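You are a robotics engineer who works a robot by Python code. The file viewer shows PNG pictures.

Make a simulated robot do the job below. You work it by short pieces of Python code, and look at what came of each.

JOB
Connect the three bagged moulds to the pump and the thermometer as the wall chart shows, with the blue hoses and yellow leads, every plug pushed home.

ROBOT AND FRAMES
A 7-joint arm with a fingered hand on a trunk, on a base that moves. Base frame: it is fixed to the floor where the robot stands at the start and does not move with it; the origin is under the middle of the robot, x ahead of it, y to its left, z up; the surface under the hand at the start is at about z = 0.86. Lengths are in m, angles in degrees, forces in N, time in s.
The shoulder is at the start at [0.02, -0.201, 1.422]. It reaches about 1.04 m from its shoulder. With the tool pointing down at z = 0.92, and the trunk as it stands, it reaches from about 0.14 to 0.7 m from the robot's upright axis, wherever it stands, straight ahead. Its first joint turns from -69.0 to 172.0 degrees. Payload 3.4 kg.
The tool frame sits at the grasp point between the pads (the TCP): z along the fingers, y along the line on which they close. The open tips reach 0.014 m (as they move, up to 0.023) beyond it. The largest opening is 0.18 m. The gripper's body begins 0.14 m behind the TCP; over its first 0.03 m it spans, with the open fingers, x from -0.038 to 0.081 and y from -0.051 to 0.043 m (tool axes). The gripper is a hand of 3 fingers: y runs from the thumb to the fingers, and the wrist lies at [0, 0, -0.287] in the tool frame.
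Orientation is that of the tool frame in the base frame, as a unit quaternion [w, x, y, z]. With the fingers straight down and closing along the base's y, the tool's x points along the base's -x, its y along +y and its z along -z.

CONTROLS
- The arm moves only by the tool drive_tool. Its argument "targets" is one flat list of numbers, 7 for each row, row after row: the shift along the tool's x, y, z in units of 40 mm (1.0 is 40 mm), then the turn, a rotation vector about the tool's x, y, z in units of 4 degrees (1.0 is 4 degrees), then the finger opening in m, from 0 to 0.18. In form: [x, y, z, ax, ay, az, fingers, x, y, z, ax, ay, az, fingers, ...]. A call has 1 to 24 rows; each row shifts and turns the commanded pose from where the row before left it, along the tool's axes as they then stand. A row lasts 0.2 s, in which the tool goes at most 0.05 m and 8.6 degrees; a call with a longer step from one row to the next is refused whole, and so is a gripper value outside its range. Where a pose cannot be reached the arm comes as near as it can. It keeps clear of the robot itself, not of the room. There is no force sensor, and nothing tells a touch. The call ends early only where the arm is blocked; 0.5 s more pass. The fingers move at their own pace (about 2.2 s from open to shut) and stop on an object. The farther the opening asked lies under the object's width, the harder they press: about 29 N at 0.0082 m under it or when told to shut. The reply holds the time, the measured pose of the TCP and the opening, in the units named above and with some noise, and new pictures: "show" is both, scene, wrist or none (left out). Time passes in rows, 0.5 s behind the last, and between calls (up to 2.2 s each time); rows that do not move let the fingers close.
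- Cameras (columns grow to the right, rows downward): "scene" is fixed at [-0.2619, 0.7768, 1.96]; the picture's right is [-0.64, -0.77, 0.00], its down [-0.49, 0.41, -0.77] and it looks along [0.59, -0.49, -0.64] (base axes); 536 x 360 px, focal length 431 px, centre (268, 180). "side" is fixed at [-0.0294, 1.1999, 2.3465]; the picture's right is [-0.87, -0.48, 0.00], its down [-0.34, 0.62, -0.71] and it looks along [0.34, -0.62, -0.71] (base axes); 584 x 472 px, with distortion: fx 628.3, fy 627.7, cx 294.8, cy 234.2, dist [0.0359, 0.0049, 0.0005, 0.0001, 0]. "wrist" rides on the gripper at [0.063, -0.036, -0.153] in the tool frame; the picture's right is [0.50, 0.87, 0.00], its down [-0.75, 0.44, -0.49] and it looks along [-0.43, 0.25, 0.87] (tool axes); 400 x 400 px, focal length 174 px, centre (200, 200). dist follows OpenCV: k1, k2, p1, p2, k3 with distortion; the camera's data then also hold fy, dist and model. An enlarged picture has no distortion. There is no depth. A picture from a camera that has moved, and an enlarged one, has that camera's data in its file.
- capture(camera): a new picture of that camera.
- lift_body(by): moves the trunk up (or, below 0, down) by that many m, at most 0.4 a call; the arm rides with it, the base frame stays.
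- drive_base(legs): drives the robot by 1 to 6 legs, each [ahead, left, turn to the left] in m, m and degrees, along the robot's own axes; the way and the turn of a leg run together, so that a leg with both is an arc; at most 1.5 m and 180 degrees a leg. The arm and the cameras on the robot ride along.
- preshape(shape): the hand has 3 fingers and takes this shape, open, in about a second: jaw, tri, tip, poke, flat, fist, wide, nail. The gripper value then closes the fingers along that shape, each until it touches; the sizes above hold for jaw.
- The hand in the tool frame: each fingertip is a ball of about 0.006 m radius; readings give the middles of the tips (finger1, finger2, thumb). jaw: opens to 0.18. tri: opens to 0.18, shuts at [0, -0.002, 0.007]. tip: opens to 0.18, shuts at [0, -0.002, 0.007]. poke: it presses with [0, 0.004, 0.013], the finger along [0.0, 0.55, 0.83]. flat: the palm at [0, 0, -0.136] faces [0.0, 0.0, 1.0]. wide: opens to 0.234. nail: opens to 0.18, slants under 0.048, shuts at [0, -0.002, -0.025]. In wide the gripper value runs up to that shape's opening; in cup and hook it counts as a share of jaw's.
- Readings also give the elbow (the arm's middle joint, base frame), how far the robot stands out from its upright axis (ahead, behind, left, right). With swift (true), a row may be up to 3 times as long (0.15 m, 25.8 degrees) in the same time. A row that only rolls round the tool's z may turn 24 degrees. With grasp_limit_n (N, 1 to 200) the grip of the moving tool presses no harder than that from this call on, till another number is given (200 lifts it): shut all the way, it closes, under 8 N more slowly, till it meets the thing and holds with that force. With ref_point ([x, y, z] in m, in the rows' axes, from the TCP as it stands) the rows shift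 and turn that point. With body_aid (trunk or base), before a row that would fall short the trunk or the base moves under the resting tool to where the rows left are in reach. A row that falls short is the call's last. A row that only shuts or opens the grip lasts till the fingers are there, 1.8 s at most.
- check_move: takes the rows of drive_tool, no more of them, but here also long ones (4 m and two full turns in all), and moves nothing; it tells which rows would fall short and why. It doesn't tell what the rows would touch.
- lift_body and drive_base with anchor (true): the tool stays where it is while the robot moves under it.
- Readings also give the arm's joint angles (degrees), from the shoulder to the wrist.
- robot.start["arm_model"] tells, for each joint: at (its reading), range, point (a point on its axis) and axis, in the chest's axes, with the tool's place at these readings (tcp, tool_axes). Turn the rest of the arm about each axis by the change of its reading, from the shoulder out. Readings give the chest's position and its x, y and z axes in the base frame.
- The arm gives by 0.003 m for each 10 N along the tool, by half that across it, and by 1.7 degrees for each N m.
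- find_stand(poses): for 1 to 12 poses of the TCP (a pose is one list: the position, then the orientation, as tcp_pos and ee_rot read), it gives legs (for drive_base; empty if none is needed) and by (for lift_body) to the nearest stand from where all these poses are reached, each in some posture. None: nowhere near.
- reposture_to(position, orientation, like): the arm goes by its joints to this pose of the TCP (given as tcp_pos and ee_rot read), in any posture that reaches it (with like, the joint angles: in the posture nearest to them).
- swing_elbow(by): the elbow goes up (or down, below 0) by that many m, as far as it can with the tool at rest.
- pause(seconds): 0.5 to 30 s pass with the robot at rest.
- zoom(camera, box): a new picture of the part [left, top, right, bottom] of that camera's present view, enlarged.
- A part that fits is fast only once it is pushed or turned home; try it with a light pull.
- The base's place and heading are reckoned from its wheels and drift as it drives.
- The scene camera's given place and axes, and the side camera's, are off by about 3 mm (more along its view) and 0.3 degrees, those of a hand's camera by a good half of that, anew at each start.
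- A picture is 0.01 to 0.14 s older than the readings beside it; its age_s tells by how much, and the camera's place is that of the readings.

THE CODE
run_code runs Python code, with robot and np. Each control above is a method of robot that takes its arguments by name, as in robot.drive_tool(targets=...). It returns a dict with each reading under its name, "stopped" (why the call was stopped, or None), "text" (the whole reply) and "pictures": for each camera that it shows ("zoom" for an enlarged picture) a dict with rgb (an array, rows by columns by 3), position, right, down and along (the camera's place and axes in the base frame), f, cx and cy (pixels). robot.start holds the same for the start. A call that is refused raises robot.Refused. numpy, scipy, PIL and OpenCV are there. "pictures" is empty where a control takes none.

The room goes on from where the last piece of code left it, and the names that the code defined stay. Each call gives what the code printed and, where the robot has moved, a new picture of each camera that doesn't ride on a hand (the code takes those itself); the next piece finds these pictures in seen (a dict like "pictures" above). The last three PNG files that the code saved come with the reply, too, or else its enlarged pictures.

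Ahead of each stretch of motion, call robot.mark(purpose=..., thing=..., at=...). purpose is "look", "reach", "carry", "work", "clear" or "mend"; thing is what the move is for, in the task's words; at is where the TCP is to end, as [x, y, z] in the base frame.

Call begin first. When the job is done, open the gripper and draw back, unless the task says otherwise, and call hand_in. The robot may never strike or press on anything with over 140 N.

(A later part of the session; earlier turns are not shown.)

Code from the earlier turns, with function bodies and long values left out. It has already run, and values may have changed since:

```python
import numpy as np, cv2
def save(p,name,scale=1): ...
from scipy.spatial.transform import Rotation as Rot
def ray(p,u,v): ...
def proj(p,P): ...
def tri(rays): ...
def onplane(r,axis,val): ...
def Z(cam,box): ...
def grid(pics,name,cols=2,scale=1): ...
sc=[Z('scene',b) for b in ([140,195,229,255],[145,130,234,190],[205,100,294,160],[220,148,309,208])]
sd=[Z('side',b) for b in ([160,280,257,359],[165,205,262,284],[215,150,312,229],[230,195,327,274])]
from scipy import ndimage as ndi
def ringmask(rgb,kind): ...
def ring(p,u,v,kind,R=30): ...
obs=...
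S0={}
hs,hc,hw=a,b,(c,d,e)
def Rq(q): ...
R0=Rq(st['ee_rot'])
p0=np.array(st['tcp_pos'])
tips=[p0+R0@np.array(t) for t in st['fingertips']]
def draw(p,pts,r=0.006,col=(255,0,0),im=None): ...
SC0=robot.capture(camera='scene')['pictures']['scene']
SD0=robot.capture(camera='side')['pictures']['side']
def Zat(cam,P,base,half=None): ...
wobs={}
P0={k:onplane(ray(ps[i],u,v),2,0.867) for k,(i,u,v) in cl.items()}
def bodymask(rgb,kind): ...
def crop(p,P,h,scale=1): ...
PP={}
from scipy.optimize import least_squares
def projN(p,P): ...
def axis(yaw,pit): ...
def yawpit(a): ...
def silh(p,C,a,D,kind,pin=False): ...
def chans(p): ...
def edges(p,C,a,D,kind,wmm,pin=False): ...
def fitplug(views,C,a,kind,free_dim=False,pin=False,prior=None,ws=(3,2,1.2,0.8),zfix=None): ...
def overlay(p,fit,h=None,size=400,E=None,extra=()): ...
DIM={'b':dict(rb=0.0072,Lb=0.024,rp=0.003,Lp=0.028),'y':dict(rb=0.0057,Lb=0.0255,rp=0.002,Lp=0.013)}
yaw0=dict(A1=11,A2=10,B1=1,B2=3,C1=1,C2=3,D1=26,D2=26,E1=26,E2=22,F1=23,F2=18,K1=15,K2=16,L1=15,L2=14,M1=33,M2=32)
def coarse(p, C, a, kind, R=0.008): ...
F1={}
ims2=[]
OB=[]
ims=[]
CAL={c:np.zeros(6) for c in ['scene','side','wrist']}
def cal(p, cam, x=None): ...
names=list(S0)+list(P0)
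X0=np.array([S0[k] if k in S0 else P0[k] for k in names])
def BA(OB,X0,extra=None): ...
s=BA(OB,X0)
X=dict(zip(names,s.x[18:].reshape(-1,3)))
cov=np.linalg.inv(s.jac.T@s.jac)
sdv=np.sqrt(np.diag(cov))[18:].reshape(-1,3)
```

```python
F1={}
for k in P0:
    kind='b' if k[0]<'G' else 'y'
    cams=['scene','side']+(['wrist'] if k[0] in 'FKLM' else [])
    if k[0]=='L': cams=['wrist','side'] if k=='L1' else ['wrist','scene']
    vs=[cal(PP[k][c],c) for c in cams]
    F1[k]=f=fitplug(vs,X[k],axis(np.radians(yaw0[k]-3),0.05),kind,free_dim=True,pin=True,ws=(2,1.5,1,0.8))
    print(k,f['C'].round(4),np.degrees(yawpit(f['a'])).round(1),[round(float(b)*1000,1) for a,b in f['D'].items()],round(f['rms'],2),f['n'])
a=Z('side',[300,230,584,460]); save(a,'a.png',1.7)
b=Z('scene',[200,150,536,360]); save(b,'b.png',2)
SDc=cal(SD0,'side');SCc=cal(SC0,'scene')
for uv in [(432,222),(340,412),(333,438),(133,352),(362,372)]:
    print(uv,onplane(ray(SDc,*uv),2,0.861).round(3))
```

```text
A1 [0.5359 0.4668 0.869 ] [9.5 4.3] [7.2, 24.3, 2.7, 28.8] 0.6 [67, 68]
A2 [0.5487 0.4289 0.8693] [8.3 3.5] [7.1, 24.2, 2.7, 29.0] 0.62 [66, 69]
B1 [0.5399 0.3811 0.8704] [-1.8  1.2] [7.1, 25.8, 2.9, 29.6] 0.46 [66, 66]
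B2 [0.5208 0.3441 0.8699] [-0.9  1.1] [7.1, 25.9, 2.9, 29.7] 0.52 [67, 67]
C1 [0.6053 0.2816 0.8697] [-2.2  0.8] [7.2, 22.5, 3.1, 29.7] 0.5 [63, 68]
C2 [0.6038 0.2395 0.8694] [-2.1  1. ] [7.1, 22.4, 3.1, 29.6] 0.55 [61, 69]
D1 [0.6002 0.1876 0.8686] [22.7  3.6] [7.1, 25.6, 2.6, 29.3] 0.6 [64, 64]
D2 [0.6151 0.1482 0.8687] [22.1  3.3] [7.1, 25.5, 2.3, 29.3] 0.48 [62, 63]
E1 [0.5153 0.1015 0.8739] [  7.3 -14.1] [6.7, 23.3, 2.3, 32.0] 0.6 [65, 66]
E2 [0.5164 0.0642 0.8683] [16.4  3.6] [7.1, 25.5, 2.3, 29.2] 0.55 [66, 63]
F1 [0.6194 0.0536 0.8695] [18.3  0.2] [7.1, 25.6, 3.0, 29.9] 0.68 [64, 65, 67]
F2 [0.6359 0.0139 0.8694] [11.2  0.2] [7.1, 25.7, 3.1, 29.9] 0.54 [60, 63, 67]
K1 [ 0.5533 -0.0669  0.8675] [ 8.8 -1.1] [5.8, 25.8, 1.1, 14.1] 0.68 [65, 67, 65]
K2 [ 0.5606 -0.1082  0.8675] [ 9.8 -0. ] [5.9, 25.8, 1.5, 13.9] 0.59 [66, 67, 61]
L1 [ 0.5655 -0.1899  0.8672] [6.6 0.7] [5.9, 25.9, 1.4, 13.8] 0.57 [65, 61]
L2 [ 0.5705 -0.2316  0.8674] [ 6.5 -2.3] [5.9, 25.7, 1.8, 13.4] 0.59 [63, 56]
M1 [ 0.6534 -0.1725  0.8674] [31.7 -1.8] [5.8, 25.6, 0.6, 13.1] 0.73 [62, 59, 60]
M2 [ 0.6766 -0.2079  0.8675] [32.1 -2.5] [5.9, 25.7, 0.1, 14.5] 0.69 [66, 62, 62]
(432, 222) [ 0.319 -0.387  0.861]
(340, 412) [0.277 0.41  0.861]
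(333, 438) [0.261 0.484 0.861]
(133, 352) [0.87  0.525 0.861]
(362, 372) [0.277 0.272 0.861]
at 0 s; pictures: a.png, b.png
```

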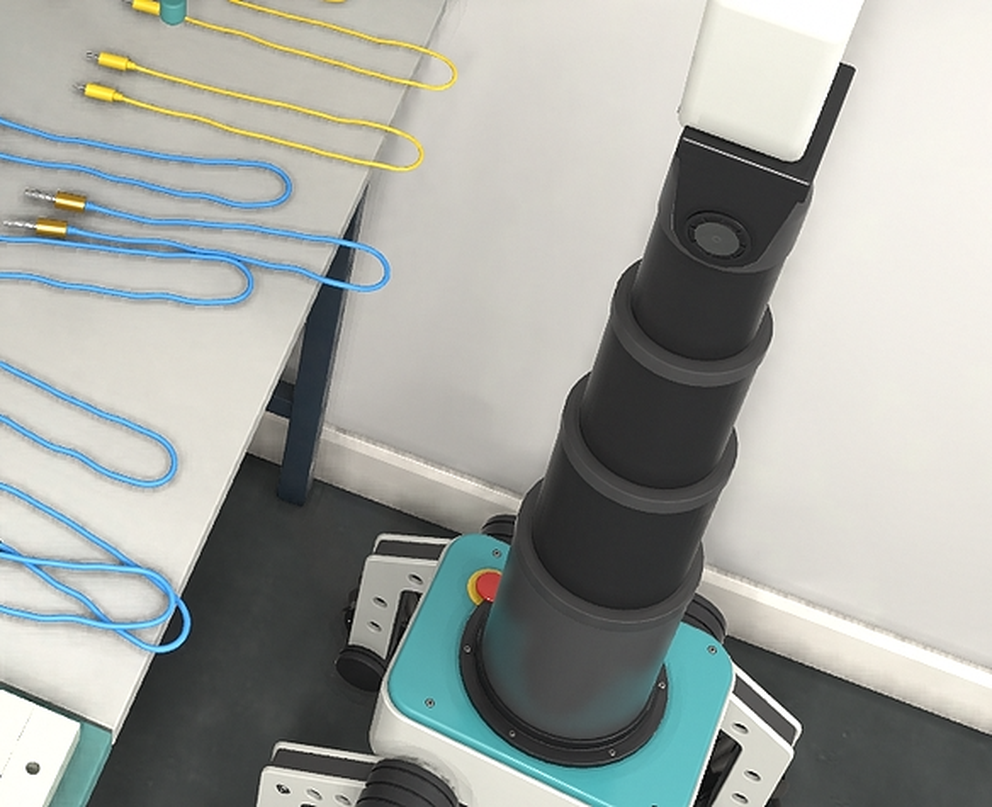

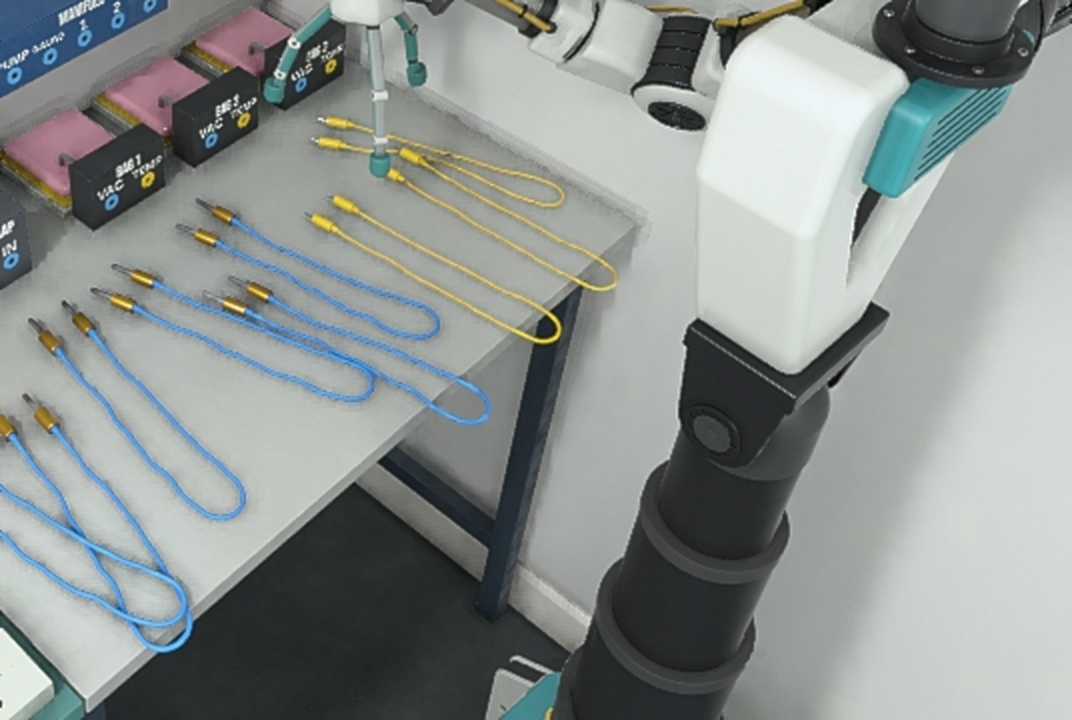

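```python
AM=robot.start['arm_model']
q0=np.radians(AM['at']); PT=np.array(AM['point']); AX=np.array(AM['axis']); AX/=np.linalg.norm(AX,axis=1)[:,None]
LIM=np.radians(AM['range'])
T0=np.array(AM['tool_axes']).T; U,_,Vt=np.linalg.svd(T0); T0=U@Vt
def fk(q):
    R=np.eye(3);t=np.zeros(3);js=[]
    for i in range(7):
        js.append(R@PT[i]+t)
        Ri=Rot.from_rotvec(AX[i]*(q[i]-q0[i])).as_matrix()
        t=R@(PT[i]-Ri@PT[i])+t; R=R@Ri
    return R@np.array(AM['tcp'])+t,R@T0,np.array(js)
print(fk(q0)[2].round(3))
print('upper',np.linalg.norm(PT[3]-PT[1]),'fore',np.linalg.norm(PT[5]-PT[3]))
RIG=np.radians(4.1); NA=axis(RIG,0); NL=np.array([-NA[1],NA[0],0]); UP=np.array([0,0,1.])
def Rdown(yaw,tilt=0,roll=0):
    # tool -x along yaw; tilt>0: fingers lean forward (hand leans back); roll about the plug axis
    Rz=Rot.from_euler('z',yaw).as_matrix()
    return Rz@Rot.from_euler('x',roll).as_matrix()@Rot.from_euler('y',-tilt).as_matrix()@np.diag([-1.,1,-1])
def quat(R):
    q=Rot.from_matrix(R).as_quat(); return [float(q[3]),float(q[0]),float(q[1]),float(q[2])]
SOCK={k:X[k].copy() for k in S0}
def pose(P,R): return [float(v) for v in P]+quat(R)
for grp in (['pump','tout','tin'],['gauge','mp','mg'],['m1','m2','m3'],['t1','t2','t3'],['v1','y3']):
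    for tilt in (0,20):
        r=robot.find_stand(poses=[pose(SOCK[k]-0.018*NA,Rdown(RIG,np.radians(tilt))) for k in grp])
        print(grp,tilt,r['text'])
```

```text
[[ 0.016 -0.122  0.001]
 [ 0.016 -0.197  0.001]
 [ 0.084 -0.227 -0.087]
 [ 0.267 -0.28  -0.28 ]
 [ 0.368 -0.223 -0.257]
 [ 0.58  -0.137 -0.156]
 [ 0.58  -0.138 -0.211]]
upper 0.38614457137191505 fore 0.36614742932321676
['pump', 'tout', 'tin'] 0 legs: [[0.15, 0.225, 0.0], [0.0, 0.0, 30.0]]
by: 0.0
['pump', 'tout', 'tin'] 20 legs: [[0.15, 0.15, 0.0]]
by: -0.2
['gauge', 'mp', 'mg'] 0 legs: [[0.15, 0.15, 0.0], [0.0, 0.0, 30.0]]
by: 0.0
['gauge', 'mp', 'mg'] 20 legs: [[0.15, 0.15, 0.0], [0.0, 0.0, 15.0]]
by: 0.0
['m1', 'm2', 'm3'] 0 legs: [[0.15, 0.075, 0.0], [0.0, 0.0, 15.0]]
by: 0.0
['m1', 'm2', 'm3'] 20 legs: [[0.15, 0.0, 0.0]]
by: 0.0
['t1', 't2', 't3'] 0 legs: [[0.15, 0.0, 0.0], [0.0, 0.0, 15.0]]
by: 0.0
['t1', 't2', 't3'] 20 legs: [[0.15, 0.0, 0.0]]
by: 0.0
['v1', 'y3'] 0 legs: [[0.15, 0.075, 0.0]]
by: -0.1
['v1', 'y3'] 20 legs: [[0.15, 0.0, 0.0]]
by: 0.0
at 0 s; pictures: scene, side
```

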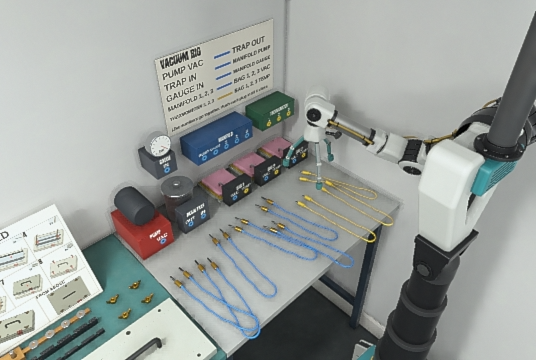

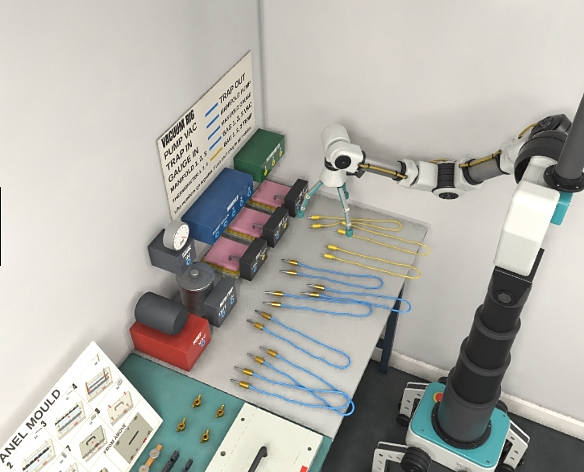

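```python
ac=cal(a,'side') if isinstance(a,dict) else None
for uv,z in [((378,537),0.14),((265,770),0.14),((345,675),0.04),((790,722),0.14),((500,520),0.15),((420,785),0.15),((295,503),0.0),((715,440),0.75),((617,690),0.3),((765,330),0.87),((650,265),0.87)]:
    print(uv,onplane(ray(ac,uv[0]/1.7,uv[1]/1.7),2,z).round(3))
l=Z('side',[280,380,400,472]); save(l,'a.png',1.5)
def chestT(bx,by,h,dz=0): return np.array([bx,by,1.4213+dz]),Rot.from_euler('z',h).as_matrix()
def ik(P,R,ch,qi,wreg=0.02):
    t,Rc=ch; Pc=Rc.T@(P-t); Rr=Rc.T@R
    mid=LIM.mean(1); half=(LIM[:,1]-LIM[:,0])/2
    def f(q):
        p,r,_=fk(q)
        return np.r_[(p-Pc)*100,Rot.from_matrix(r@Rr.T).as_rotvec()*20,wreg*((q-mid)/half)**5*5]
    s=least_squares(f,np.clip(qi,LIM[:,0]+1e-3,LIM[:,1]-1e-3),bounds=(LIM[:,0],LIM[:,1]),max_nfev=40)
    p,r,js=fk(s.x)
    return s.x,np.linalg.norm(s.fun[:6]),Rc@js[3]+t
tests={k:(SOCK[k]-0.018*NA,Rdown(RIG)) for k in ['pump','gauge','mp','m3','t3','y3','v1']}
for k in ['A1','B2','E2','L2','M2']: tests[k]=(F1[k]['C']+[0,0,0.01],Rdown(yawpit(F1[k]['a'])[0]))
import time;t=time.time()
for stand in [(0.12,0.15,30,0),(0.12,0.15,45,0),(0.12,0.12,45,0)]:
    ch=chestT(stand[0],stand[1],np.radians(stand[2]),stand[3]); print(stand)
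    for k,(P,R) in tests.items():
        q,e,el=ik(P,R,ch,np.radians([30,50,-35,90,35,-100,-50]))
        print('  ',k,np.degrees(q).round(0),round(e,3),el.round(2))
print(time.time()-t)
```

```text
(378, 537) [ 0.247 -0.221  0.14 ]
(265, 770) [0.245 0.1   0.14 ]
(345, 675) [ 0.224 -0.099  0.04 ]
(790, 722) [-0.224 -0.222  0.14 ]
(500, 520) [ 0.132 -0.303  0.15 ]
(420, 785) [0.096 0.042 0.15 ]
(295, 503) [ 0.372 -0.306  0.   ]
(715, 440) [-0.047 -0.058  0.75 ]
(617, 690) [-0.049 -0.069  0.3  ]
(765, 330) [-0.052 -0.09   0.87 ]
(650, 265) [ 0.052 -0.111  0.87 ]
(0.12, 0.15, 30, 0)
   pump [ 64.  18. -86.  75.  67. -80.  -6.] 0.002 [0.57 0.08 1.26]
   gauge [ 78.  34. -80.  84.  80. -92. -15.] 0.001 [ 0.61 -0.01  1.36]
   mp [  57.   48.  -55.   97.   70. -100.  -24.] 0.004 [ 0.58 -0.13  1.29]
   m3 [  33.   65.  -29.  101.   70. -100.  -42.] 0.006 [ 0.51 -0.25  1.29]
   t3 [  5.  79.  -4.  85.  79. -90. -68.] 0.007 [ 0.45 -0.32  1.35]
   y3 [ 11.  90. -51.  94.  88. -50. -60.] 0.0 [ 0.45 -0.33  1.41]
   v1 [ 25.  49. -42. 106.  53. -91. -25.] 0.001 [ 0.49 -0.19  1.19]
   A1 [ 63.  13. -94.  88.  63. -79.   9.] 0.002 [0.55 0.11 1.25]
   B2 [ 53.  30. -88. 110.  55. -85.  22.] 0.003 [ 0.56 -0.02  1.22]
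   E2 [ -2.  59. -39. 134.  40. -87. -20.] 0.002 [ 0.41 -0.28  1.21]
   L2 [ -2. 104. -66. 120.  59. -26. -26.] 0.0 [ 0.43 -0.33  1.49]
   M2 [  8.  93. -54. 107.  77. -46. -72.] 0.0 [ 0.44 -0.34  1.42]
(0.12, 0.15, 45, 0)
   pump [ 55.  37. -74.  89.  63. -83.   0.] 0.002 [0.61 0.07 1.24]
   gauge [  57.   50.  -52.   97.   71. -104.  -11.] 0.006 [ 0.63 -0.01  1.3 ]
   mp [  30.   64.  -26.  108.   70. -102.  -21.] 0.007 [ 0.59 -0.14  1.28]
   m3 [-35.  74.  33. 109.  77. -92. -39.] 0.0 [ 0.52 -0.26  1.34]
   t3 [-43.  62.  56.  90.  70. -99. -72.] 0.0 [ 0.45 -0.29  1.3 ]
   y3 [  9. 105. -74.  97. 111. -26. -68.] 0.0 [ 0.54 -0.25  1.49]
   v1 [  4.  71. -32. 115.  61. -75. -14.] 0.001 [ 0.55 -0.21  1.29]
   A1 [ 52.  29. -79.  98.  56. -86.  13.] 0.001 [0.58 0.1  1.21]
   B2 [ 37.  44. -70. 118.  49. -90.  24.] 0.002 [ 0.58 -0.02  1.19]
   E2 [ -4.  86. -57. 140.  35. -59.   6.] 0.002 [ 0.55 -0.24  1.37]
   L2 [  13.  110. -104.  112.   -1.   -3.   35.] 0.001 [ 0.51 -0.26  1.52]
   M2 [  0. 107. -73. 110.  82. -16. -64.] 0.0 [ 0.54 -0.24  1.51]
(0.12, 0.12, 45, 0)
   pump [ 57.  33. -76.  83.  64. -82.  -0.] 0.001 [0.61 0.07 1.25]
   gauge [  62.   47.  -57.   93.   72. -102.  -11.] 0.005 [ 0.64 -0.02  1.31]
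   mp [  37.   62.  -34.  106.   70. -101.  -19.] 0.006 [ 0.6  -0.14  1.28]
   m3 [-31.  78.  26. 109.  79. -89. -35.] 0.001 [ 0.53 -0.28  1.35]
   t3 [ -37.   61.   52.   93.   67. -102.  -69.] 0.002 [ 0.46 -0.31  1.28]
   y3 [  4. 105. -70. 100. 105. -25. -59.] 0.0 [ 0.54 -0.27  1.5 ]
   v1 [  6.  64. -30. 114.  57. -82. -15.] 0.001 [ 0.54 -0.21  1.25]
   A1 [ 55.  26. -82.  93.  59. -84.  12.] 0.002 [0.58 0.11 1.22]
   B2 [ 42.  41. -74. 115.  51. -88.  25.] 0.003 [ 0.58 -0.02  1.2 ]
   E2 [-14.  77. -39. 139.  38. -70.   1.] 0.001 [ 0.53 -0.27  1.31]
   L2 [  4. 109. -95. 115.  -3.  -5.  39.] 0.0 [ 0.53 -0.28  1.52]
   M2 [ -1. 107. -70. 113.  75. -18. -55.] 0.0 [ 0.55 -0.27  1.5 ]
1.4325003623962402
at 0 s; pictures: a.png
```

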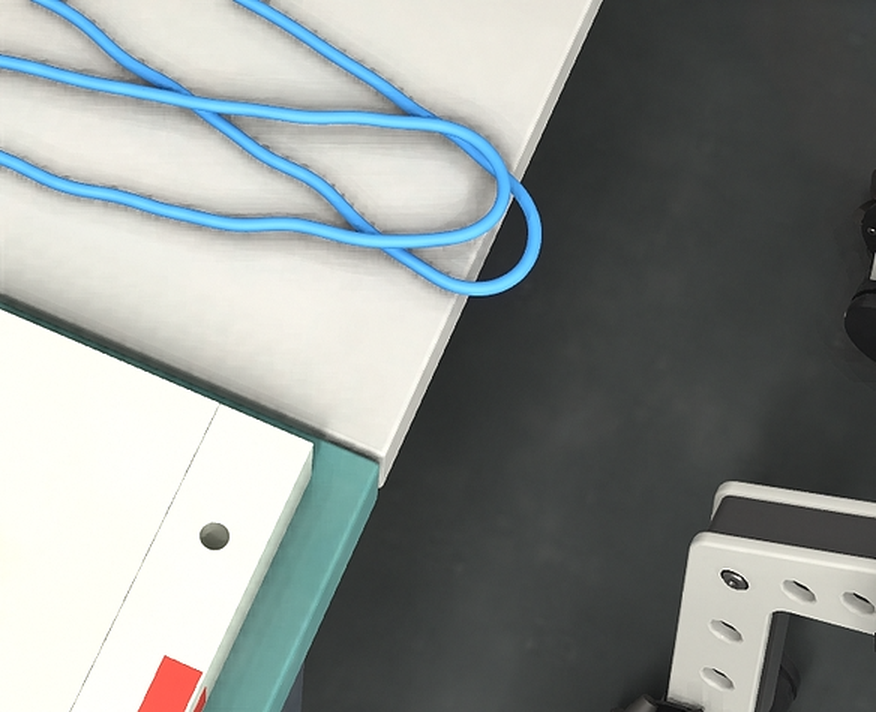

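```python
hsc=cal(hs,'side');hcc=cal(hc,'scene')
for n,(a_,b_) in dict(f2base=((283,128),(1030,50)),f2j2=((180,249),(946,130)),f2j3=((140,341),(915,201)),f1j2=((464,353),(1125,247)),f1j3=((481,467),(1127,348)),f1base=((428,175),(1126,92))).items():
    P,e=tri([ray(hsc,a_[0]/1.3,a_[1]/1.3),ray(hcc,b_[0]/1.3-584,b_[1]/1.3)])
    t=R0.T@(P-p0); az=np.radians(150 if n[1]=='2' else 30)
    print(n,t.round(4),'radial',round(t[0]*np.cos(az)+t[1]*np.sin(az),4),'tang',round(-t[0]*np.sin(az)+t[1]*np.cos(az),4),np.round(e,4))
# corners of boxes
def tp(i,a_,j,b_): 
    P,e=tri([ray(cal(sc[i],'scene'),*a_),ray(cal(sd[j],'side'),*b_)]); return P.round(4),np.round(e[0],4)
print('trap top left',tp(0,(258,112),0,(338,166)),'bottom left',tp(0,(274,236),0,(356,285)))
print('pump top right',tp(0,(183,163),0,(292,243)),'bottom',tp(0,(205,280),0,(307,357)))
print('manifold top left',tp(1,(309,115),1,(271,138)),'bottom',tp(1,(320,215),1,(285,241)))
print('bag1 top left',tp(3,(42,258),3,(117,421)),'bag2 top left',tp(3,(236,142),3,(258,215)),'bottom',tp(3,(245,232),3,(262,316)))
print('gauge top right',tp(1,(178,133),1,(176,210)))
print('thermo top left',tp(2,(345,93),2,(275,97)))
# floor line of right wall
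for uv in [(250,455),(440,515),(730,640),(990,725)]:
    print(onplane(ray(ac,uv[0]/1.7,uv[1]/1.7),2,0).round(3))
print(tri([ray(SDc,261,60),ray(SCc,287,20)]))
grid([draw(hsc,tips),draw(hcc,tips)],'a.png',2,1.3)
```

```text
f2base [-0.0316  0.0182 -0.1345] radial 0.0365 tang -0.0 [0.0019 0.0019]
f2j2 [-0.062   0.0442 -0.0805] radial 0.0758 tang -0.0073 [0.0004 0.0004]
f2j3 [-0.0758  0.051  -0.031 ] radial 0.0912 tang -0.0063 [0.0001 0.0001]
f1j2 [ 0.0636  0.0445 -0.0808] radial 0.0774 tang 0.0067 [0.0001 0.0001]
f1j3 [ 0.0775  0.0519 -0.0316] radial 0.0931 tang 0.0062 [0.0005 0.0005]
f1base [ 0.0331  0.0201 -0.142 ] radial 0.0387 tang 0.0009 [0.0009 0.0009]
trap top left (array([0.7054, 0.3364, 0.9569]), np.float64(0.0026)) bottom left (array([0.7031, 0.3397, 0.8651]), np.float64(0.0004))
pump top right (array([0.6955, 0.3881, 0.9607]), np.float64(0.001)) bottom (array([0.699 , 0.3872, 0.866 ]), np.float64(0.0008))
manifold top left (array([0.803 , 0.2003, 1.105 ]), np.float64(0.0006)) bottom (array([0.8021, 0.2018, 1.0357]), np.float64(0.0004))
bag1 top left (array([0.7122, 0.1512, 0.9495]), np.float64(0.0003)) bag2 top left (array([ 0.7245, -0.0081,  0.949 ]), np.float64(0.0015)) bottom (array([ 0.7293, -0.0168,  0.8645]), np.float64(0.0003))
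gauge top right (array([0.7909, 0.2869, 1.1397]), np.float64(0.0011))
thermo top left (array([ 0.8198, -0.1036,  1.109 ]), np.float64(0.0003))
[ 0.449 -0.343  0.   ]
[ 0.21  -0.377  0.   ]
[-0.148 -0.381  0.   ]
[-0.435 -0.419  0.   ]
(array([ 0.89751808, -0.27290568,  1.3902108 ]), [np.float64(0.018286195388876738), np.float64(0.018286195388876554)])
at 0 s; pictures: a.png
```

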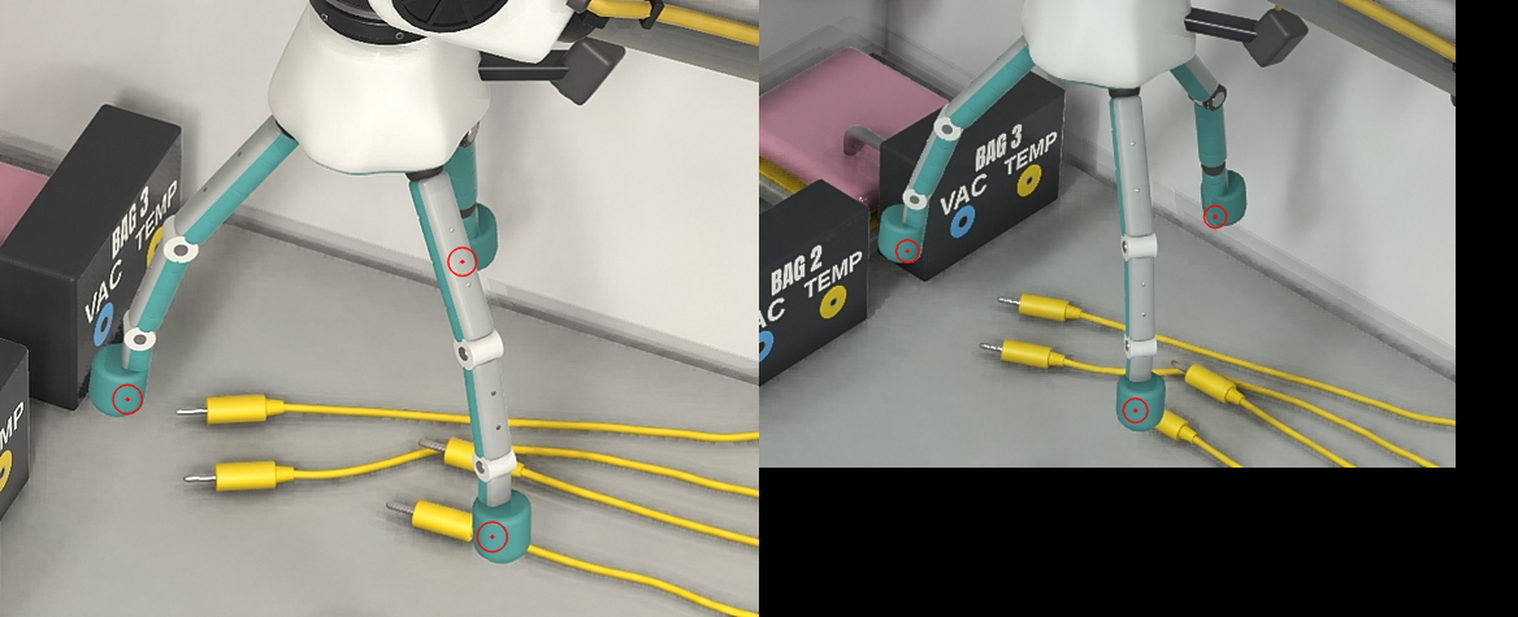

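```python
def Rg(yaw,lean=45,roll=0,pitch=0,top=150):
    # the finger at tool azimuth `top` lies in front/on top; plug axis along yaw
    B=np.diag([-1.,1,-1])@Rot.from_euler('z',180-top,degrees=True).as_matrix()
    return (Rot.from_euler('z',yaw)*Rot.from_euler('y',-pitch,degrees=True)*Rot.from_euler('x',roll,degrees=True)*Rot.from_euler('y',-lean,degrees=True)).as_matrix()@B
R=Rg(0,0); print(R@np.array([np.cos(np.radians(150)),np.sin(np.radians(150)),0]), R@np.array([0.063,-0.036,-0.153]), Rg(0)@np.array([0.063,-0.036,-0.153]))
tests={k:(SOCK[k]-0.02*NA,Rg(RIG)) for k in ['pump','gauge','mp','m3','t3','y3','v1']}
for k in ['A1','B2','D1','E2','K1','L2','M2']: tests[k]=(F1[k]['C']+[0,0,0.01],Rg(yawpit(F1[k]['a'])[0]))
for stand in [(0.0,0.15,20,0),(0.0,0.15,20,-0.1),(0.0,0.2,10,-0.05),(0.0,0.2,0,-0.1)]:
    ch=chestT(stand[0],stand[1],np.radians(stand[2]),stand[3]); print(stand)
    for k,(P,R) in tests.items():
        q,e,el=ik(P,R,ch,np.radians([30,20,-35,90,35,-60,-50]))
        print('  ',k,np.degrees(q).round(0),round(e,3),el.round(2))
```

```text
[ 1.00000000e+00 -7.43708407e-18  0.00000000e+00] [-0.0725596   0.00032309  0.153     ] [-0.15949472  0.00032309  0.05687995]
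(0.0, 0.15, 20, 0)
   pump [ 39.  -1. -64.  60. -10. -69.  21.] 0.001 [0.31 0.09 1.13]
   gauge [ 43.   7. -43.  81.  -3. -83.  -5.] 0.001 [0.36 0.04 1.16]
   mp [ 35.  26. -40.  95.   6. -79.  -6.] 0.0 [ 0.34 -0.09  1.15]
   m3 [ 21.  42. -20. 101.  19. -69. -19.] 0.001 [ 0.29 -0.22  1.16]
   t3 [ 11.  45.   8.  89.  36. -62. -50.] 0.0 [ 0.26 -0.26  1.17]
   y3 [ -6.  35.  13.  89.  31. -46. -54.] 0.0 [ 0.16 -0.24  1.11]
   v1 [ 13.  29. -37.  95.  -8. -62.   1.] 0.0 [ 0.23 -0.15  1.09]
   A1 [ 29.  -3. -71.  72. -18. -77.  24.] 0.001 [0.25 0.08 1.09]
   B2 [ 15.   4. -58.  88. -30. -84.  20.] 0.0 [0.19 0.01 1.05]
   D1 [  9.  36. -50. 106.  -8. -56.   1.] 0.0 [ 0.22 -0.2   1.11]
   E2 [ -5.  55. -52. 119. -20. -55.  24.] 0.0 [ 0.19 -0.31  1.18]
   K1 [-25.  58. -26. 115. -16. -44.  22.] 0.001 [ 0.13 -0.35  1.21]
   L2 [-33.  29.  18. 111.  25. -40. -46.] 0.0 [ 0.01 -0.27  1.13]
   M2 [-11.  38.  19.  90.  63. -52. -95.] 0.0 [ 0.14 -0.27  1.12]
(0.0, 0.15, 20, -0.1)
   pump [ 47.   5. -69.  76.   1. -83.  20.] 0.001 [0.36 0.07 1.07]
   gauge [ 55.  13. -50.  87.  10. -93.  -1.] 0.0 [0.41 0.02 1.12]
   mp [ 47.  33. -47. 102.  17. -88.  -1.] 0.001 [ 0.39 -0.12  1.11]
   m3 [ 29.  48. -22. 108.  27. -79. -17.] 0.001 [ 0.33 -0.24  1.11]
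   t3 [ 15.  55.   6.  95.  43. -70. -44.] 0.0 [ 0.27 -0.3   1.12]
   y3 [ -6.  36.  21. 101.  33. -61. -53.] 0.0 [ 0.17 -0.25  1.02]
   v1 [ 17.  32. -36. 108.  -0. -76.  -3.] 0.0 [ 0.26 -0.17  1.01]
   A1 [ 32.  -3. -67.  85. -16. -90.  16.] 0.001 [0.27 0.09 1.  ]
   B2 [ 13.  -2. -51.  99. -34. -93.   5.] 0.0 [0.17 0.05 0.95]
   D1 [ 13.  38. -46. 120.   0. -70.  -5.] 0.0 [ 0.24 -0.21  1.02]
   E2 [ -5.  60. -46. 134. -10. -66.  17.] 0.001 [ 0.2  -0.33  1.11]
   K1 [-33.  60. -10. 131.  -4. -54.  11.] 0.001 [ 0.12 -0.37  1.14]
   L2 [-26.  22.  31. 125.  31. -63. -58.] 0.0 [ 0.01 -0.22  1.  ]
   M2 [ -9.  36.  29. 102.  59. -68. -89.] 0.001 [ 0.15 -0.26  1.02]
(0.0, 0.2, 10, -0.05)
   pump [ 48.   2. -81.  72.   3. -74.  24.] 0.001 [0.33 0.07 1.12]
   gauge [ 50.   5. -49.  83.   5. -85.  -7.] 0.001 [0.36 0.05 1.14]
   mp [ 43.  23. -44.  95.  12. -80. -11.] 0.0 [ 0.33 -0.07  1.12]
   m3 [ 32.  34. -22.  97.  23. -74. -31.] 0.0 [ 0.28 -0.16  1.11]
   t3 [ 31.  44.  -6.  81.  41. -65. -56.] 0.001 [ 0.26 -0.22  1.15]
   y3 [  7.  41.   1.  86.  39. -49. -57.] 0.0 [ 0.16 -0.23  1.09]
   v1 [ 19.  27. -40.  99.  -1. -65.  -8.] 0.0 [ 0.21 -0.12  1.05]
   A1 [ 33.  -1. -78.  84. -12. -83.  20.] 0.0 [0.25 0.08 1.05]
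   B2 [ 13.   2. -59.  97. -29. -86.  10.] 0.0 [0.15 0.04 1.  ]
   D1 [ 14.  35. -51. 112.   1. -59. -11.] 0.0 [ 0.19 -0.17  1.06]
   E2 [ -3.  54. -45. 125.  -8. -54.   5.] 0.0 [ 0.11 -0.28  1.13]
   K1 [-20.  50. -17. 120.   4. -47. -10.] 0.001 [ 0.04 -0.29  1.12]
   L2 [-20.  31.  18. 111.  35. -53. -60.] 0.0 [ 0.01 -0.21  1.06]
   M2 [  3.  42.   8.  86.  67. -58. -97.] 0.0 [ 0.14 -0.24  1.1 ]
(0.0, 0.2, 0, -0.1)
   pump [ 61.  -5. -95.  72.  17. -73.  29.] 0.0 [0.35 0.07 1.13]
   gauge [ 65.   1. -67.  78.  20. -83.   1.] 0.001 [0.37 0.02 1.17]
   mp [ 53.  13. -51.  89.  17. -82. -13.] 0.001 [ 0.33 -0.06  1.11]
   m3 [ 48.  31. -39.  93.  29. -74. -28.] 0.0 [ 0.29 -0.18  1.11]
   t3 [ 48.  38. -21.  75.  43. -68. -57.] 0.001 [ 0.27 -0.22  1.14]
   y3 [ 22.  37. -11.  85.  38. -56. -58.] 0.0 [ 0.16 -0.23  1.05]
   v1 [ 27.  19. -45.  98.   3. -70. -16.] 0.0 [ 0.21 -0.1   1.  ]
   A1 [ 46.  -6. -93.  87.   2. -86.  26.] 0.003 [0.29 0.07 1.06]
   B2 [ 22.  -1. -70.  99. -22. -92.   9.] 0.0 [0.17 0.04 0.97]
   D1 [ 18.  22. -47. 112.   6. -68. -28.] 0.0 [ 0.15 -0.12  0.98]
   E2 [  8.  46. -48. 128.   3. -62. -11.] 0.0 [ 0.08 -0.26  1.04]
   K1 [ -4.  43. -22. 124.  14. -59. -26.] 0.0 [ 0.03 -0.25  1.03]
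   L2 [ -6.  33.   7. 113.  35. -62. -59.] 0.0 [ 0.01 -0.21  1.  ]
   M2 [ 19.  43.  -9.  86.  67. -61. -92.] 0.001 [ 0.14 -0.25  1.06]
at 0 s; pictures: none, as the robot has not moved
```

```python
from scipy.spatial.transform import Slerp
from scipy.interpolate import CubicSpline, PchipInterpolator
LOG=[]
class St: pass
G=St()
def upd(r):
    G.r=r; G.p=np.array(r['tcp_pos']); G.R=Rq(r['ee_rot']); G.w=r['width']; G.tips=np.array(r['fingertips']); LOG.append({k:v for k,v in r.items() if k!='pictures'})
robot.mark(purpose='reach',thing='blue hose for PUMP VAC to TRAP OUT',at=[0.58,0.19,0.974])
r=robot.drive_base(legs=[[-0.02,0.25,8.0]])
print(r['text']); upd(r)
```

```text
clock: 2.5
tcp_pos: [0.5656, 0.1857, 0.974]
ee_rot: [-0.001, -0.069, 0.998, 0.001]
width: 0.18
shape: jaw
fingertips: [[0.083, 0.0482, 0.007], [-0.083, 0.0486, 0.0066], [-0.0001, -0.0954, 0.0068]]
joint angles: [37.6, 15.1, -35.3, 92.7, 34.9, -114.5, -51.4]
elbow: [0.2689, -0.0, 1.1429]
trunk travel left (down, up): [-0.528, 0.015]
robot x, y, heading: [-0.0357, 0.2494, 8.0]
stands out: [0.68, 0.278, 0.256, 0.366]
chest position: [-0.0328, 0.2439, 1.4205]
chest axes: [[0.9905, 0.1375, -0.0029], [-0.1375, 0.9905, 0.0027], [0.0033, -0.0023, 1.0]]
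at 2 s; pictures: scene, side
```

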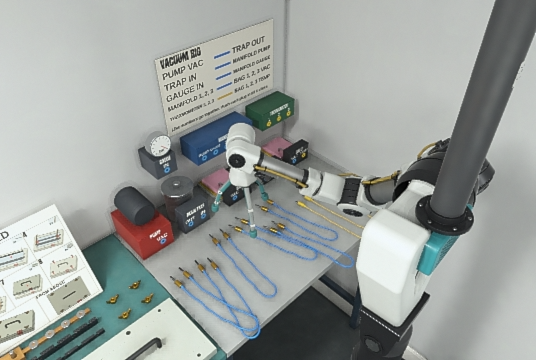

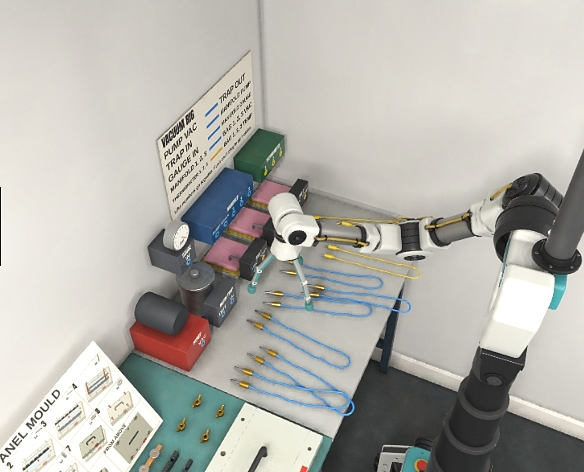

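```python
KIND={k:obs[k][0] for k in obs}
def ringfit(p,P,kind,R=0.010,search=0.012):
    # returns pixel of the ring's centre, share of the outline found, rms (px)
    _,F,T=chans(p)
    ch=(F[...,2]-F[...,0]) if kind=='b' else (np.minimum(F[...,0],F[...,1]*1.25)-F[...,2])
    ch=ch+0.5*F[...,1]
    th=np.linspace(0,2*np.pi,48,endpoint=False); circ=np.outer(np.cos(th),NL)+np.outer(np.sin(th),UP)
    sc_=p['f']/((P-p['position'])@p['along'])
    # coarse
    m=np.zeros(ch.shape,np.uint8); cv2.fillConvexPoly(m,(projN(p,P+R*circ)*16).astype(np.int32),1,8,4)
    if m.sum()<20: return None
    B=(ringmask(p['rgb'],kind) if kind=='y' else ((F[...,2]-F[...,0]>55)&(F[...,2]>135)&(F[...,1]>105))).astype(np.float32)
    rg=cv2.dilate(m,np.ones((7,7),np.uint8))-m; r=int(search*sc_)
    ys,xs=np.nonzero(m+rg); x0,x1,y0,y1=xs.min(),xs.max()+1,ys.min(),ys.max()+1
    Tm=(m-1.0*rg.astype(np.float32))[y0:y1,x0:x1].astype(np.float32)
    c=cv2.matchTemplate(cv2.copyMakeBorder(B,r,r,r,r,cv2.BORDER_CONSTANT,value=0)[y0:y1+2*r,x0:x1+2*r],Tm,cv2.TM_CCORR)
    j=np.unravel_index(np.argmax(c),c.shape)
    if c[j]<0.25*m.sum(): return None
    d=np.array([j[1]-r,j[0]-r],float)
    base=projN(p,P+R*circ); c0=projN(p,P)[0]
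    tg=np.roll(base,-1,0)-np.roll(base,1,0); nn=np.stack([tg[:,1],-tg[:,0]],1); nn/=np.linalg.norm(nn,axis=1)[:,None]
    nn*=np.sign(((base-c0)*nn).sum(1))[:,None]
    s=1.0;g0=0
    for w in (max(4,0.0015*sc_),3):
        ts=np.arange(-w-1,w+1.01,0.25); A=[];b=[]
        for i in range(48):
            u=c0+d+(base[i]-c0)*s; xy=u+ts[:,None]*nn[i]
            if xy.min()<1 or xy[:,0].max()>ch.shape[1]-2 or xy[:,1].max()>ch.shape[0]-2: continue
            y=ndi.map_coordinates(ch,[xy[:,1],xy[:,0]],order=1); g=y[:-8]-y[8:]; jj=np.argmax(g)
            if g[jj]<15 or jj in (0,len(g)-1): continue
            lo=max(0,jj-5);hi=min(len(g),jj+6); ww=np.clip(g[lo:hi]-0.6*g[jj],0,None); t=(ts[4:-4][lo:hi]*ww).sum()/ww.sum()
            A.append([nn[i,0],nn[i,1],(base[i]-c0)@nn[i]]); b.append(t)
        if len(b)<14: return None
        A=np.array(A);b=np.array(b)
        so=least_squares(lambda x:np.r_[A@x-b,(x[2]+s-1)/0.03],np.zeros(3),loss='cauchy',f_scale=0.5)
        d+=so.x[:2]; s+=so.x[2]
    inl=np.abs(so.fun[:-1])<0.8
    return c0+d,inl.sum()/48,s
def wristbase():
    return robot.capture(camera='wrist')['pictures']['wrist']
def slim(p): return {k:v for k,v in p.items() if k not in ('rgb','_Y','_F','_T')}
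DR=np.zeros(6)   # true room -> robot's reckoned frame
OB2=[]
def look_sockets(keys=None,W=None,minshare=0.7,add=True,verbose=True):
    W=W or wristbase(); out={};ims=[]
    for k in (keys or SOCK):
        P=SOCK[k]; dz=(P-W['position'])@W['along']
        if dz<0.03: continue
        uv=proj(W,P)
        if uv.min()<8 or uv.max()>392: continue
        dv=P-W['position']
        if dv@NA/np.linalg.norm(dv)<0.3: continue
        p=Zat('wrist',P,W); q=cal(p,'wrist'); r=ringfit(q,P,KIND[k])
        im=draw(q,[P],0.001)
        if r is not None:
            cv2.drawMarker(im,tuple(int(round(v)) for v in r[0]),(0,255,0),cv2.MARKER_CROSS,12,1)
            o,d=ray(q,*r[0]); e=(P-o)-((P-o)@d)*d
            if verbose: print(k,'share',round(r[1],2),'scale',round(r[2],3),'off mm',(-e*1000).round(1))
            if r[1]>=minshare:
                out[k]=(p,r[0])
                if add: OB2.append(('wrist',slim(p),k,r[0],1.0))
        cv2.putText(im,k,(5,25),0,0.8,(255,255,255),2); ims.append(im)
    return out,ims,W
o,ims,W=look_sockets(); grid(ims,'a.png',5,0.8); save(W,'b.png',2)
```

```text
pump share 1.0 scale 1.017 off mm [ 1.2 -0.1  0.9]
tout share 0.42 scale 1.03 off mm [ 1.2 -0.4  0.7]
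tin share 1.0 scale 1.018 off mm [ 1.2 -0.3  0.8]
v1 share 1.0 scale 1.021 off mm [1.1 0.2 1. ]
y1 share 0.42 scale 1.027 off mm [1.1 0.  1. ]
at 2 s; pictures: a.png, b.png
```

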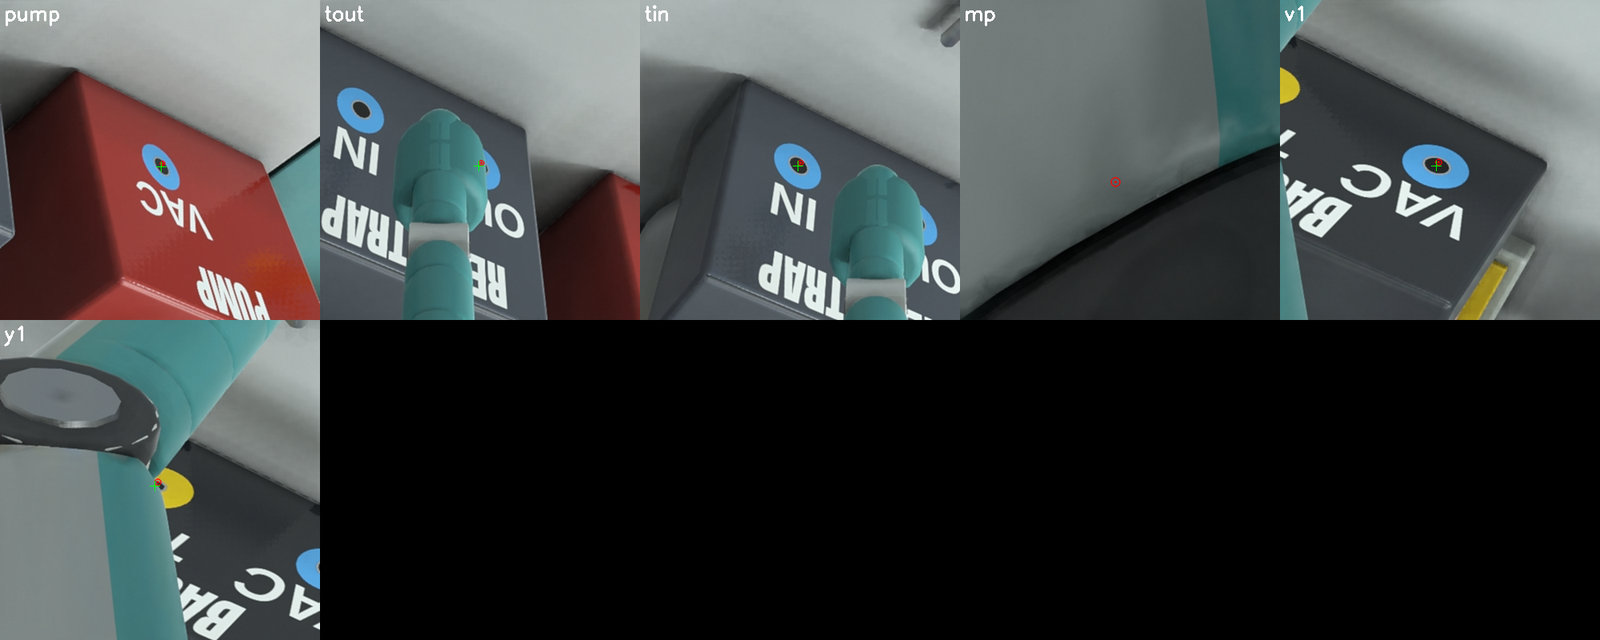

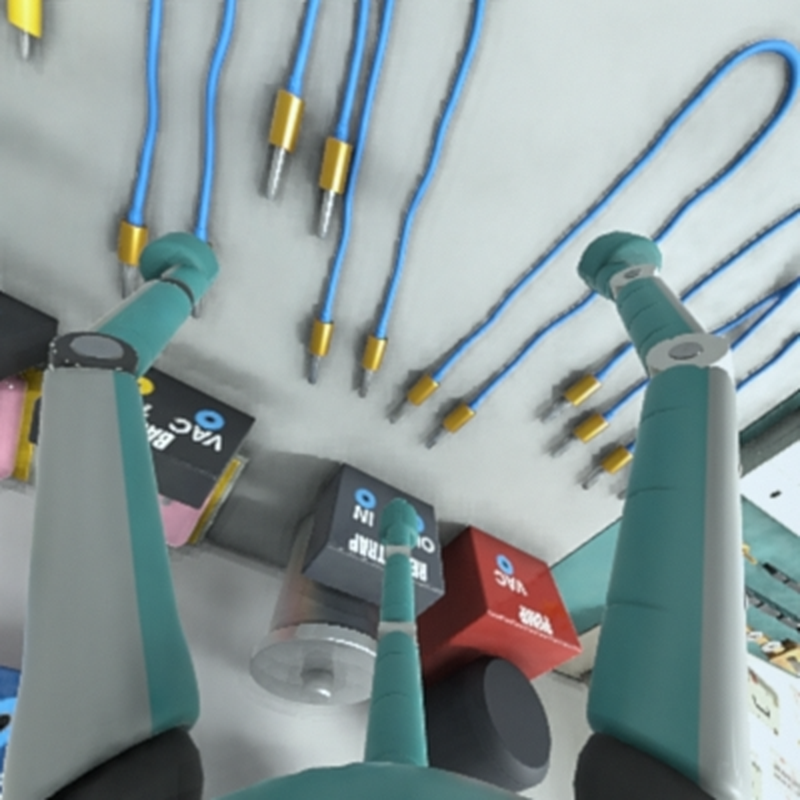

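```python
DIM={'b':dict(rb=0.0072,Lb=0.0257,rp=0.0031,Lp=0.030),'y':dict(rb=0.0059,Lb=0.0258,rp=0.0019,Lp=0.014)}
PL={k:dict(C=X[k].copy(),a=axis(yawpit(F1[k]['a'])[0],0),kind='b' if k[0]<'G' else 'y') for k in P0}
PL['E1']['a']=axis(np.radians(22),0)
ims=[]
for k in ['B1','B2','C1','C2','D1','D2','E1','E2','F2']:
    p=Zat('wrist',PL[k]['C']+0.012*PL[k]['a'],W,half=40 if k[0]!='E' else 55); q=cal(p,'wrist')
    f=fitplug([q],PL[k]['C'],PL[k]['a'],'b',pin=True,ws=(2.5,1.5,1,0.7),zfix=0.8693)
    print(k,f['C'].round(4),(1000*(f['C']-PL[k]['C'])).round(1),np.degrees(yawpit(f['a'])).round(1),round(f['rms'],2),f['n'])
    OB2.append(('wrist',slim(p),k,projN(q,f['C'])[0],1.5)); ims.append(overlay(q,f,size=300)); PL[k]['a']=f['a']
grid(ims,'a.png',5)
G.cp=G.p.copy(); G.cR=G.R.copy(); G.cw=0.18
def plan(wps,v=0.18,wv=32,nmin=2,ease=True):
    # wps: list of (P,R,width); smooth path from the commanded pose through them
    Ps=np.array([G.cp]+[w[0] for w in wps]); Rs=Rot.from_matrix(np.array([G.cR]+[w[1] for w in wps])); Ws=np.array([G.cw]+[w[2] for w in wps])
    dt=np.array([max(np.linalg.norm(Ps[i+1]-Ps[i])/v,np.degrees((Rs[i].inv()*Rs[i+1]).magnitude())/wv,1e-3) for i in range(len(wps))])
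    T=np.r_[0,np.cumsum(dt)]
    fp=PchipInterpolator(T,Ps) if len(wps)>1 else (lambda t:Ps[0]+np.outer(t/T[-1],Ps[1]-Ps[0]))
    n=max(nmin,int(np.ceil(T[-1]/0.2+(1.5 if ease else 0))))
    while True:
        sp=np.ones(n)
        if ease and n>=3: sp[0]=0.5; sp[-1]=0.35
        if ease and n>=6: sp[1]=0.85; sp[-2]=0.7
        t=np.clip(np.cumsum(sp)/sp.sum()*T[-1],0,T[-1])
        P=fp(t); R=Slerp(T,Rs)(t).as_matrix(); Wd=np.interp(t,T,Ws)
        dP=np.linalg.norm(np.diff(np.vstack([G.cp,P]),axis=0),axis=1)
        Rall=Rot.from_matrix(np.concatenate([[G.cR],R])); dA=np.degrees((Rall[:-1].inv()*Rall[1:]).magnitude())
        if dP.max()<0.048 and dA.max()<8.4: break
        n+=1
    return list(zip(P,R,Wd))
def torows(poses):
    p,R=G.cp,G.cR; rows=[]
    for P,Q,w in poses:
        rows+=list(R.T@(P-p)/0.04)+list(np.degrees(Rot.from_matrix(R.T@Q).as_rotvec())/4)+[float(np.clip(w,0,0.18))]
        p,R=P,Q
    return [float(x) for x in rows]
def run(poses,quiet=False,**kw):
    for i in range(0,len(poses),24):
        ch=poses[i:i+24]
        r=robot.drive_tool(targets=torows(ch),**kw); upd(r)
        G.cp,G.cR,G.cw=np.array(ch[-1][0]),np.array(ch[-1][1]),float(ch[-1][2])
        if r['stopped']: print('STOPPED',r['text']); return r
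    if not quiet: status()
    return r
def status():
    e=G.p-G.cp
    print('t',G.r['clock'],'tcp',G.p,'lag mm (axis,left,up)',(1000*np.array([e@NA,e@NL,e[2]])).round(1),'rot',np.degrees(Rot.from_matrix(G.R@G.cR.T).as_rotvec()).round(2),'w',G.w)
    print('   tips r',(1000*np.hypot(G.tips[:,0],G.tips[:,1])).round(1),'z',(1000*G.tips[:,2]).round(1),'q',G.r['joint angles'],'elbow',G.r['elbow'])
def check(poses):
    for i in range(0,min(24,len(poses)),24): print(len(poses),'rows;',robot.check_move(targets=torows(poses[:24]))['text'])
k='B2'; yaw=yawpit(PL[k]['a'])[0]; Rp=Rg(yaw)
pre=PL[k]['C']-0.008*PL[k]['a']-0.035*Rp[:,2]+[0,0,0.02]
path=plan([(pre,Rp,0.034)])
check(path)
```

```text
B1 [0.5413 0.3833 0.8693] [-0.4  2.8  0.1] [-2.4  0. ] 0.43 [67]
B2 [0.5217 0.3459 0.8693] [-0.6  2.2  0.1] [-1.6 -0. ] 0.68 [67]
C1 [0.6053 0.2829 0.8693] [0.1 1.6 0.2] [-2.6  0. ] 0.25 [67]
C2 [0.6036 0.2404 0.8693] [0.1 1.3 0.3] [-2.6  0. ] 0.17 [63]
D1 [0.6011 0.1885 0.8693] [ 1.1  0.  -0.4] [20.7  0. ] 0.42 [63]
D2 [0.6161 0.1488 0.8693] [ 1.  -0.6 -0.6] [20.7  0. ] 0.29 [62]
E1 [0.5176 0.0978 0.8693] [ 0.3 -1.  -0.6] [20.5  0. ] 0.61 [66]
E2 [0.5166 0.0639 0.8693] [ 0.2 -1.7 -0.6] [14.3  0. ] 0.52 [72]
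F2 [0.6377 0.0132 0.8693] [ 1.1 -0.8 -0. ] [11.7  0. ] 0.6 [49]
11 rows; every row is in reach
fingertips at the last pose, as now bent (base frame): [[0.462, 0.428, 0.875], [0.561, 0.343, 0.977], [0.457, 0.262, 0.875]]
at 2 s; pictures: scene, side, a.png
```

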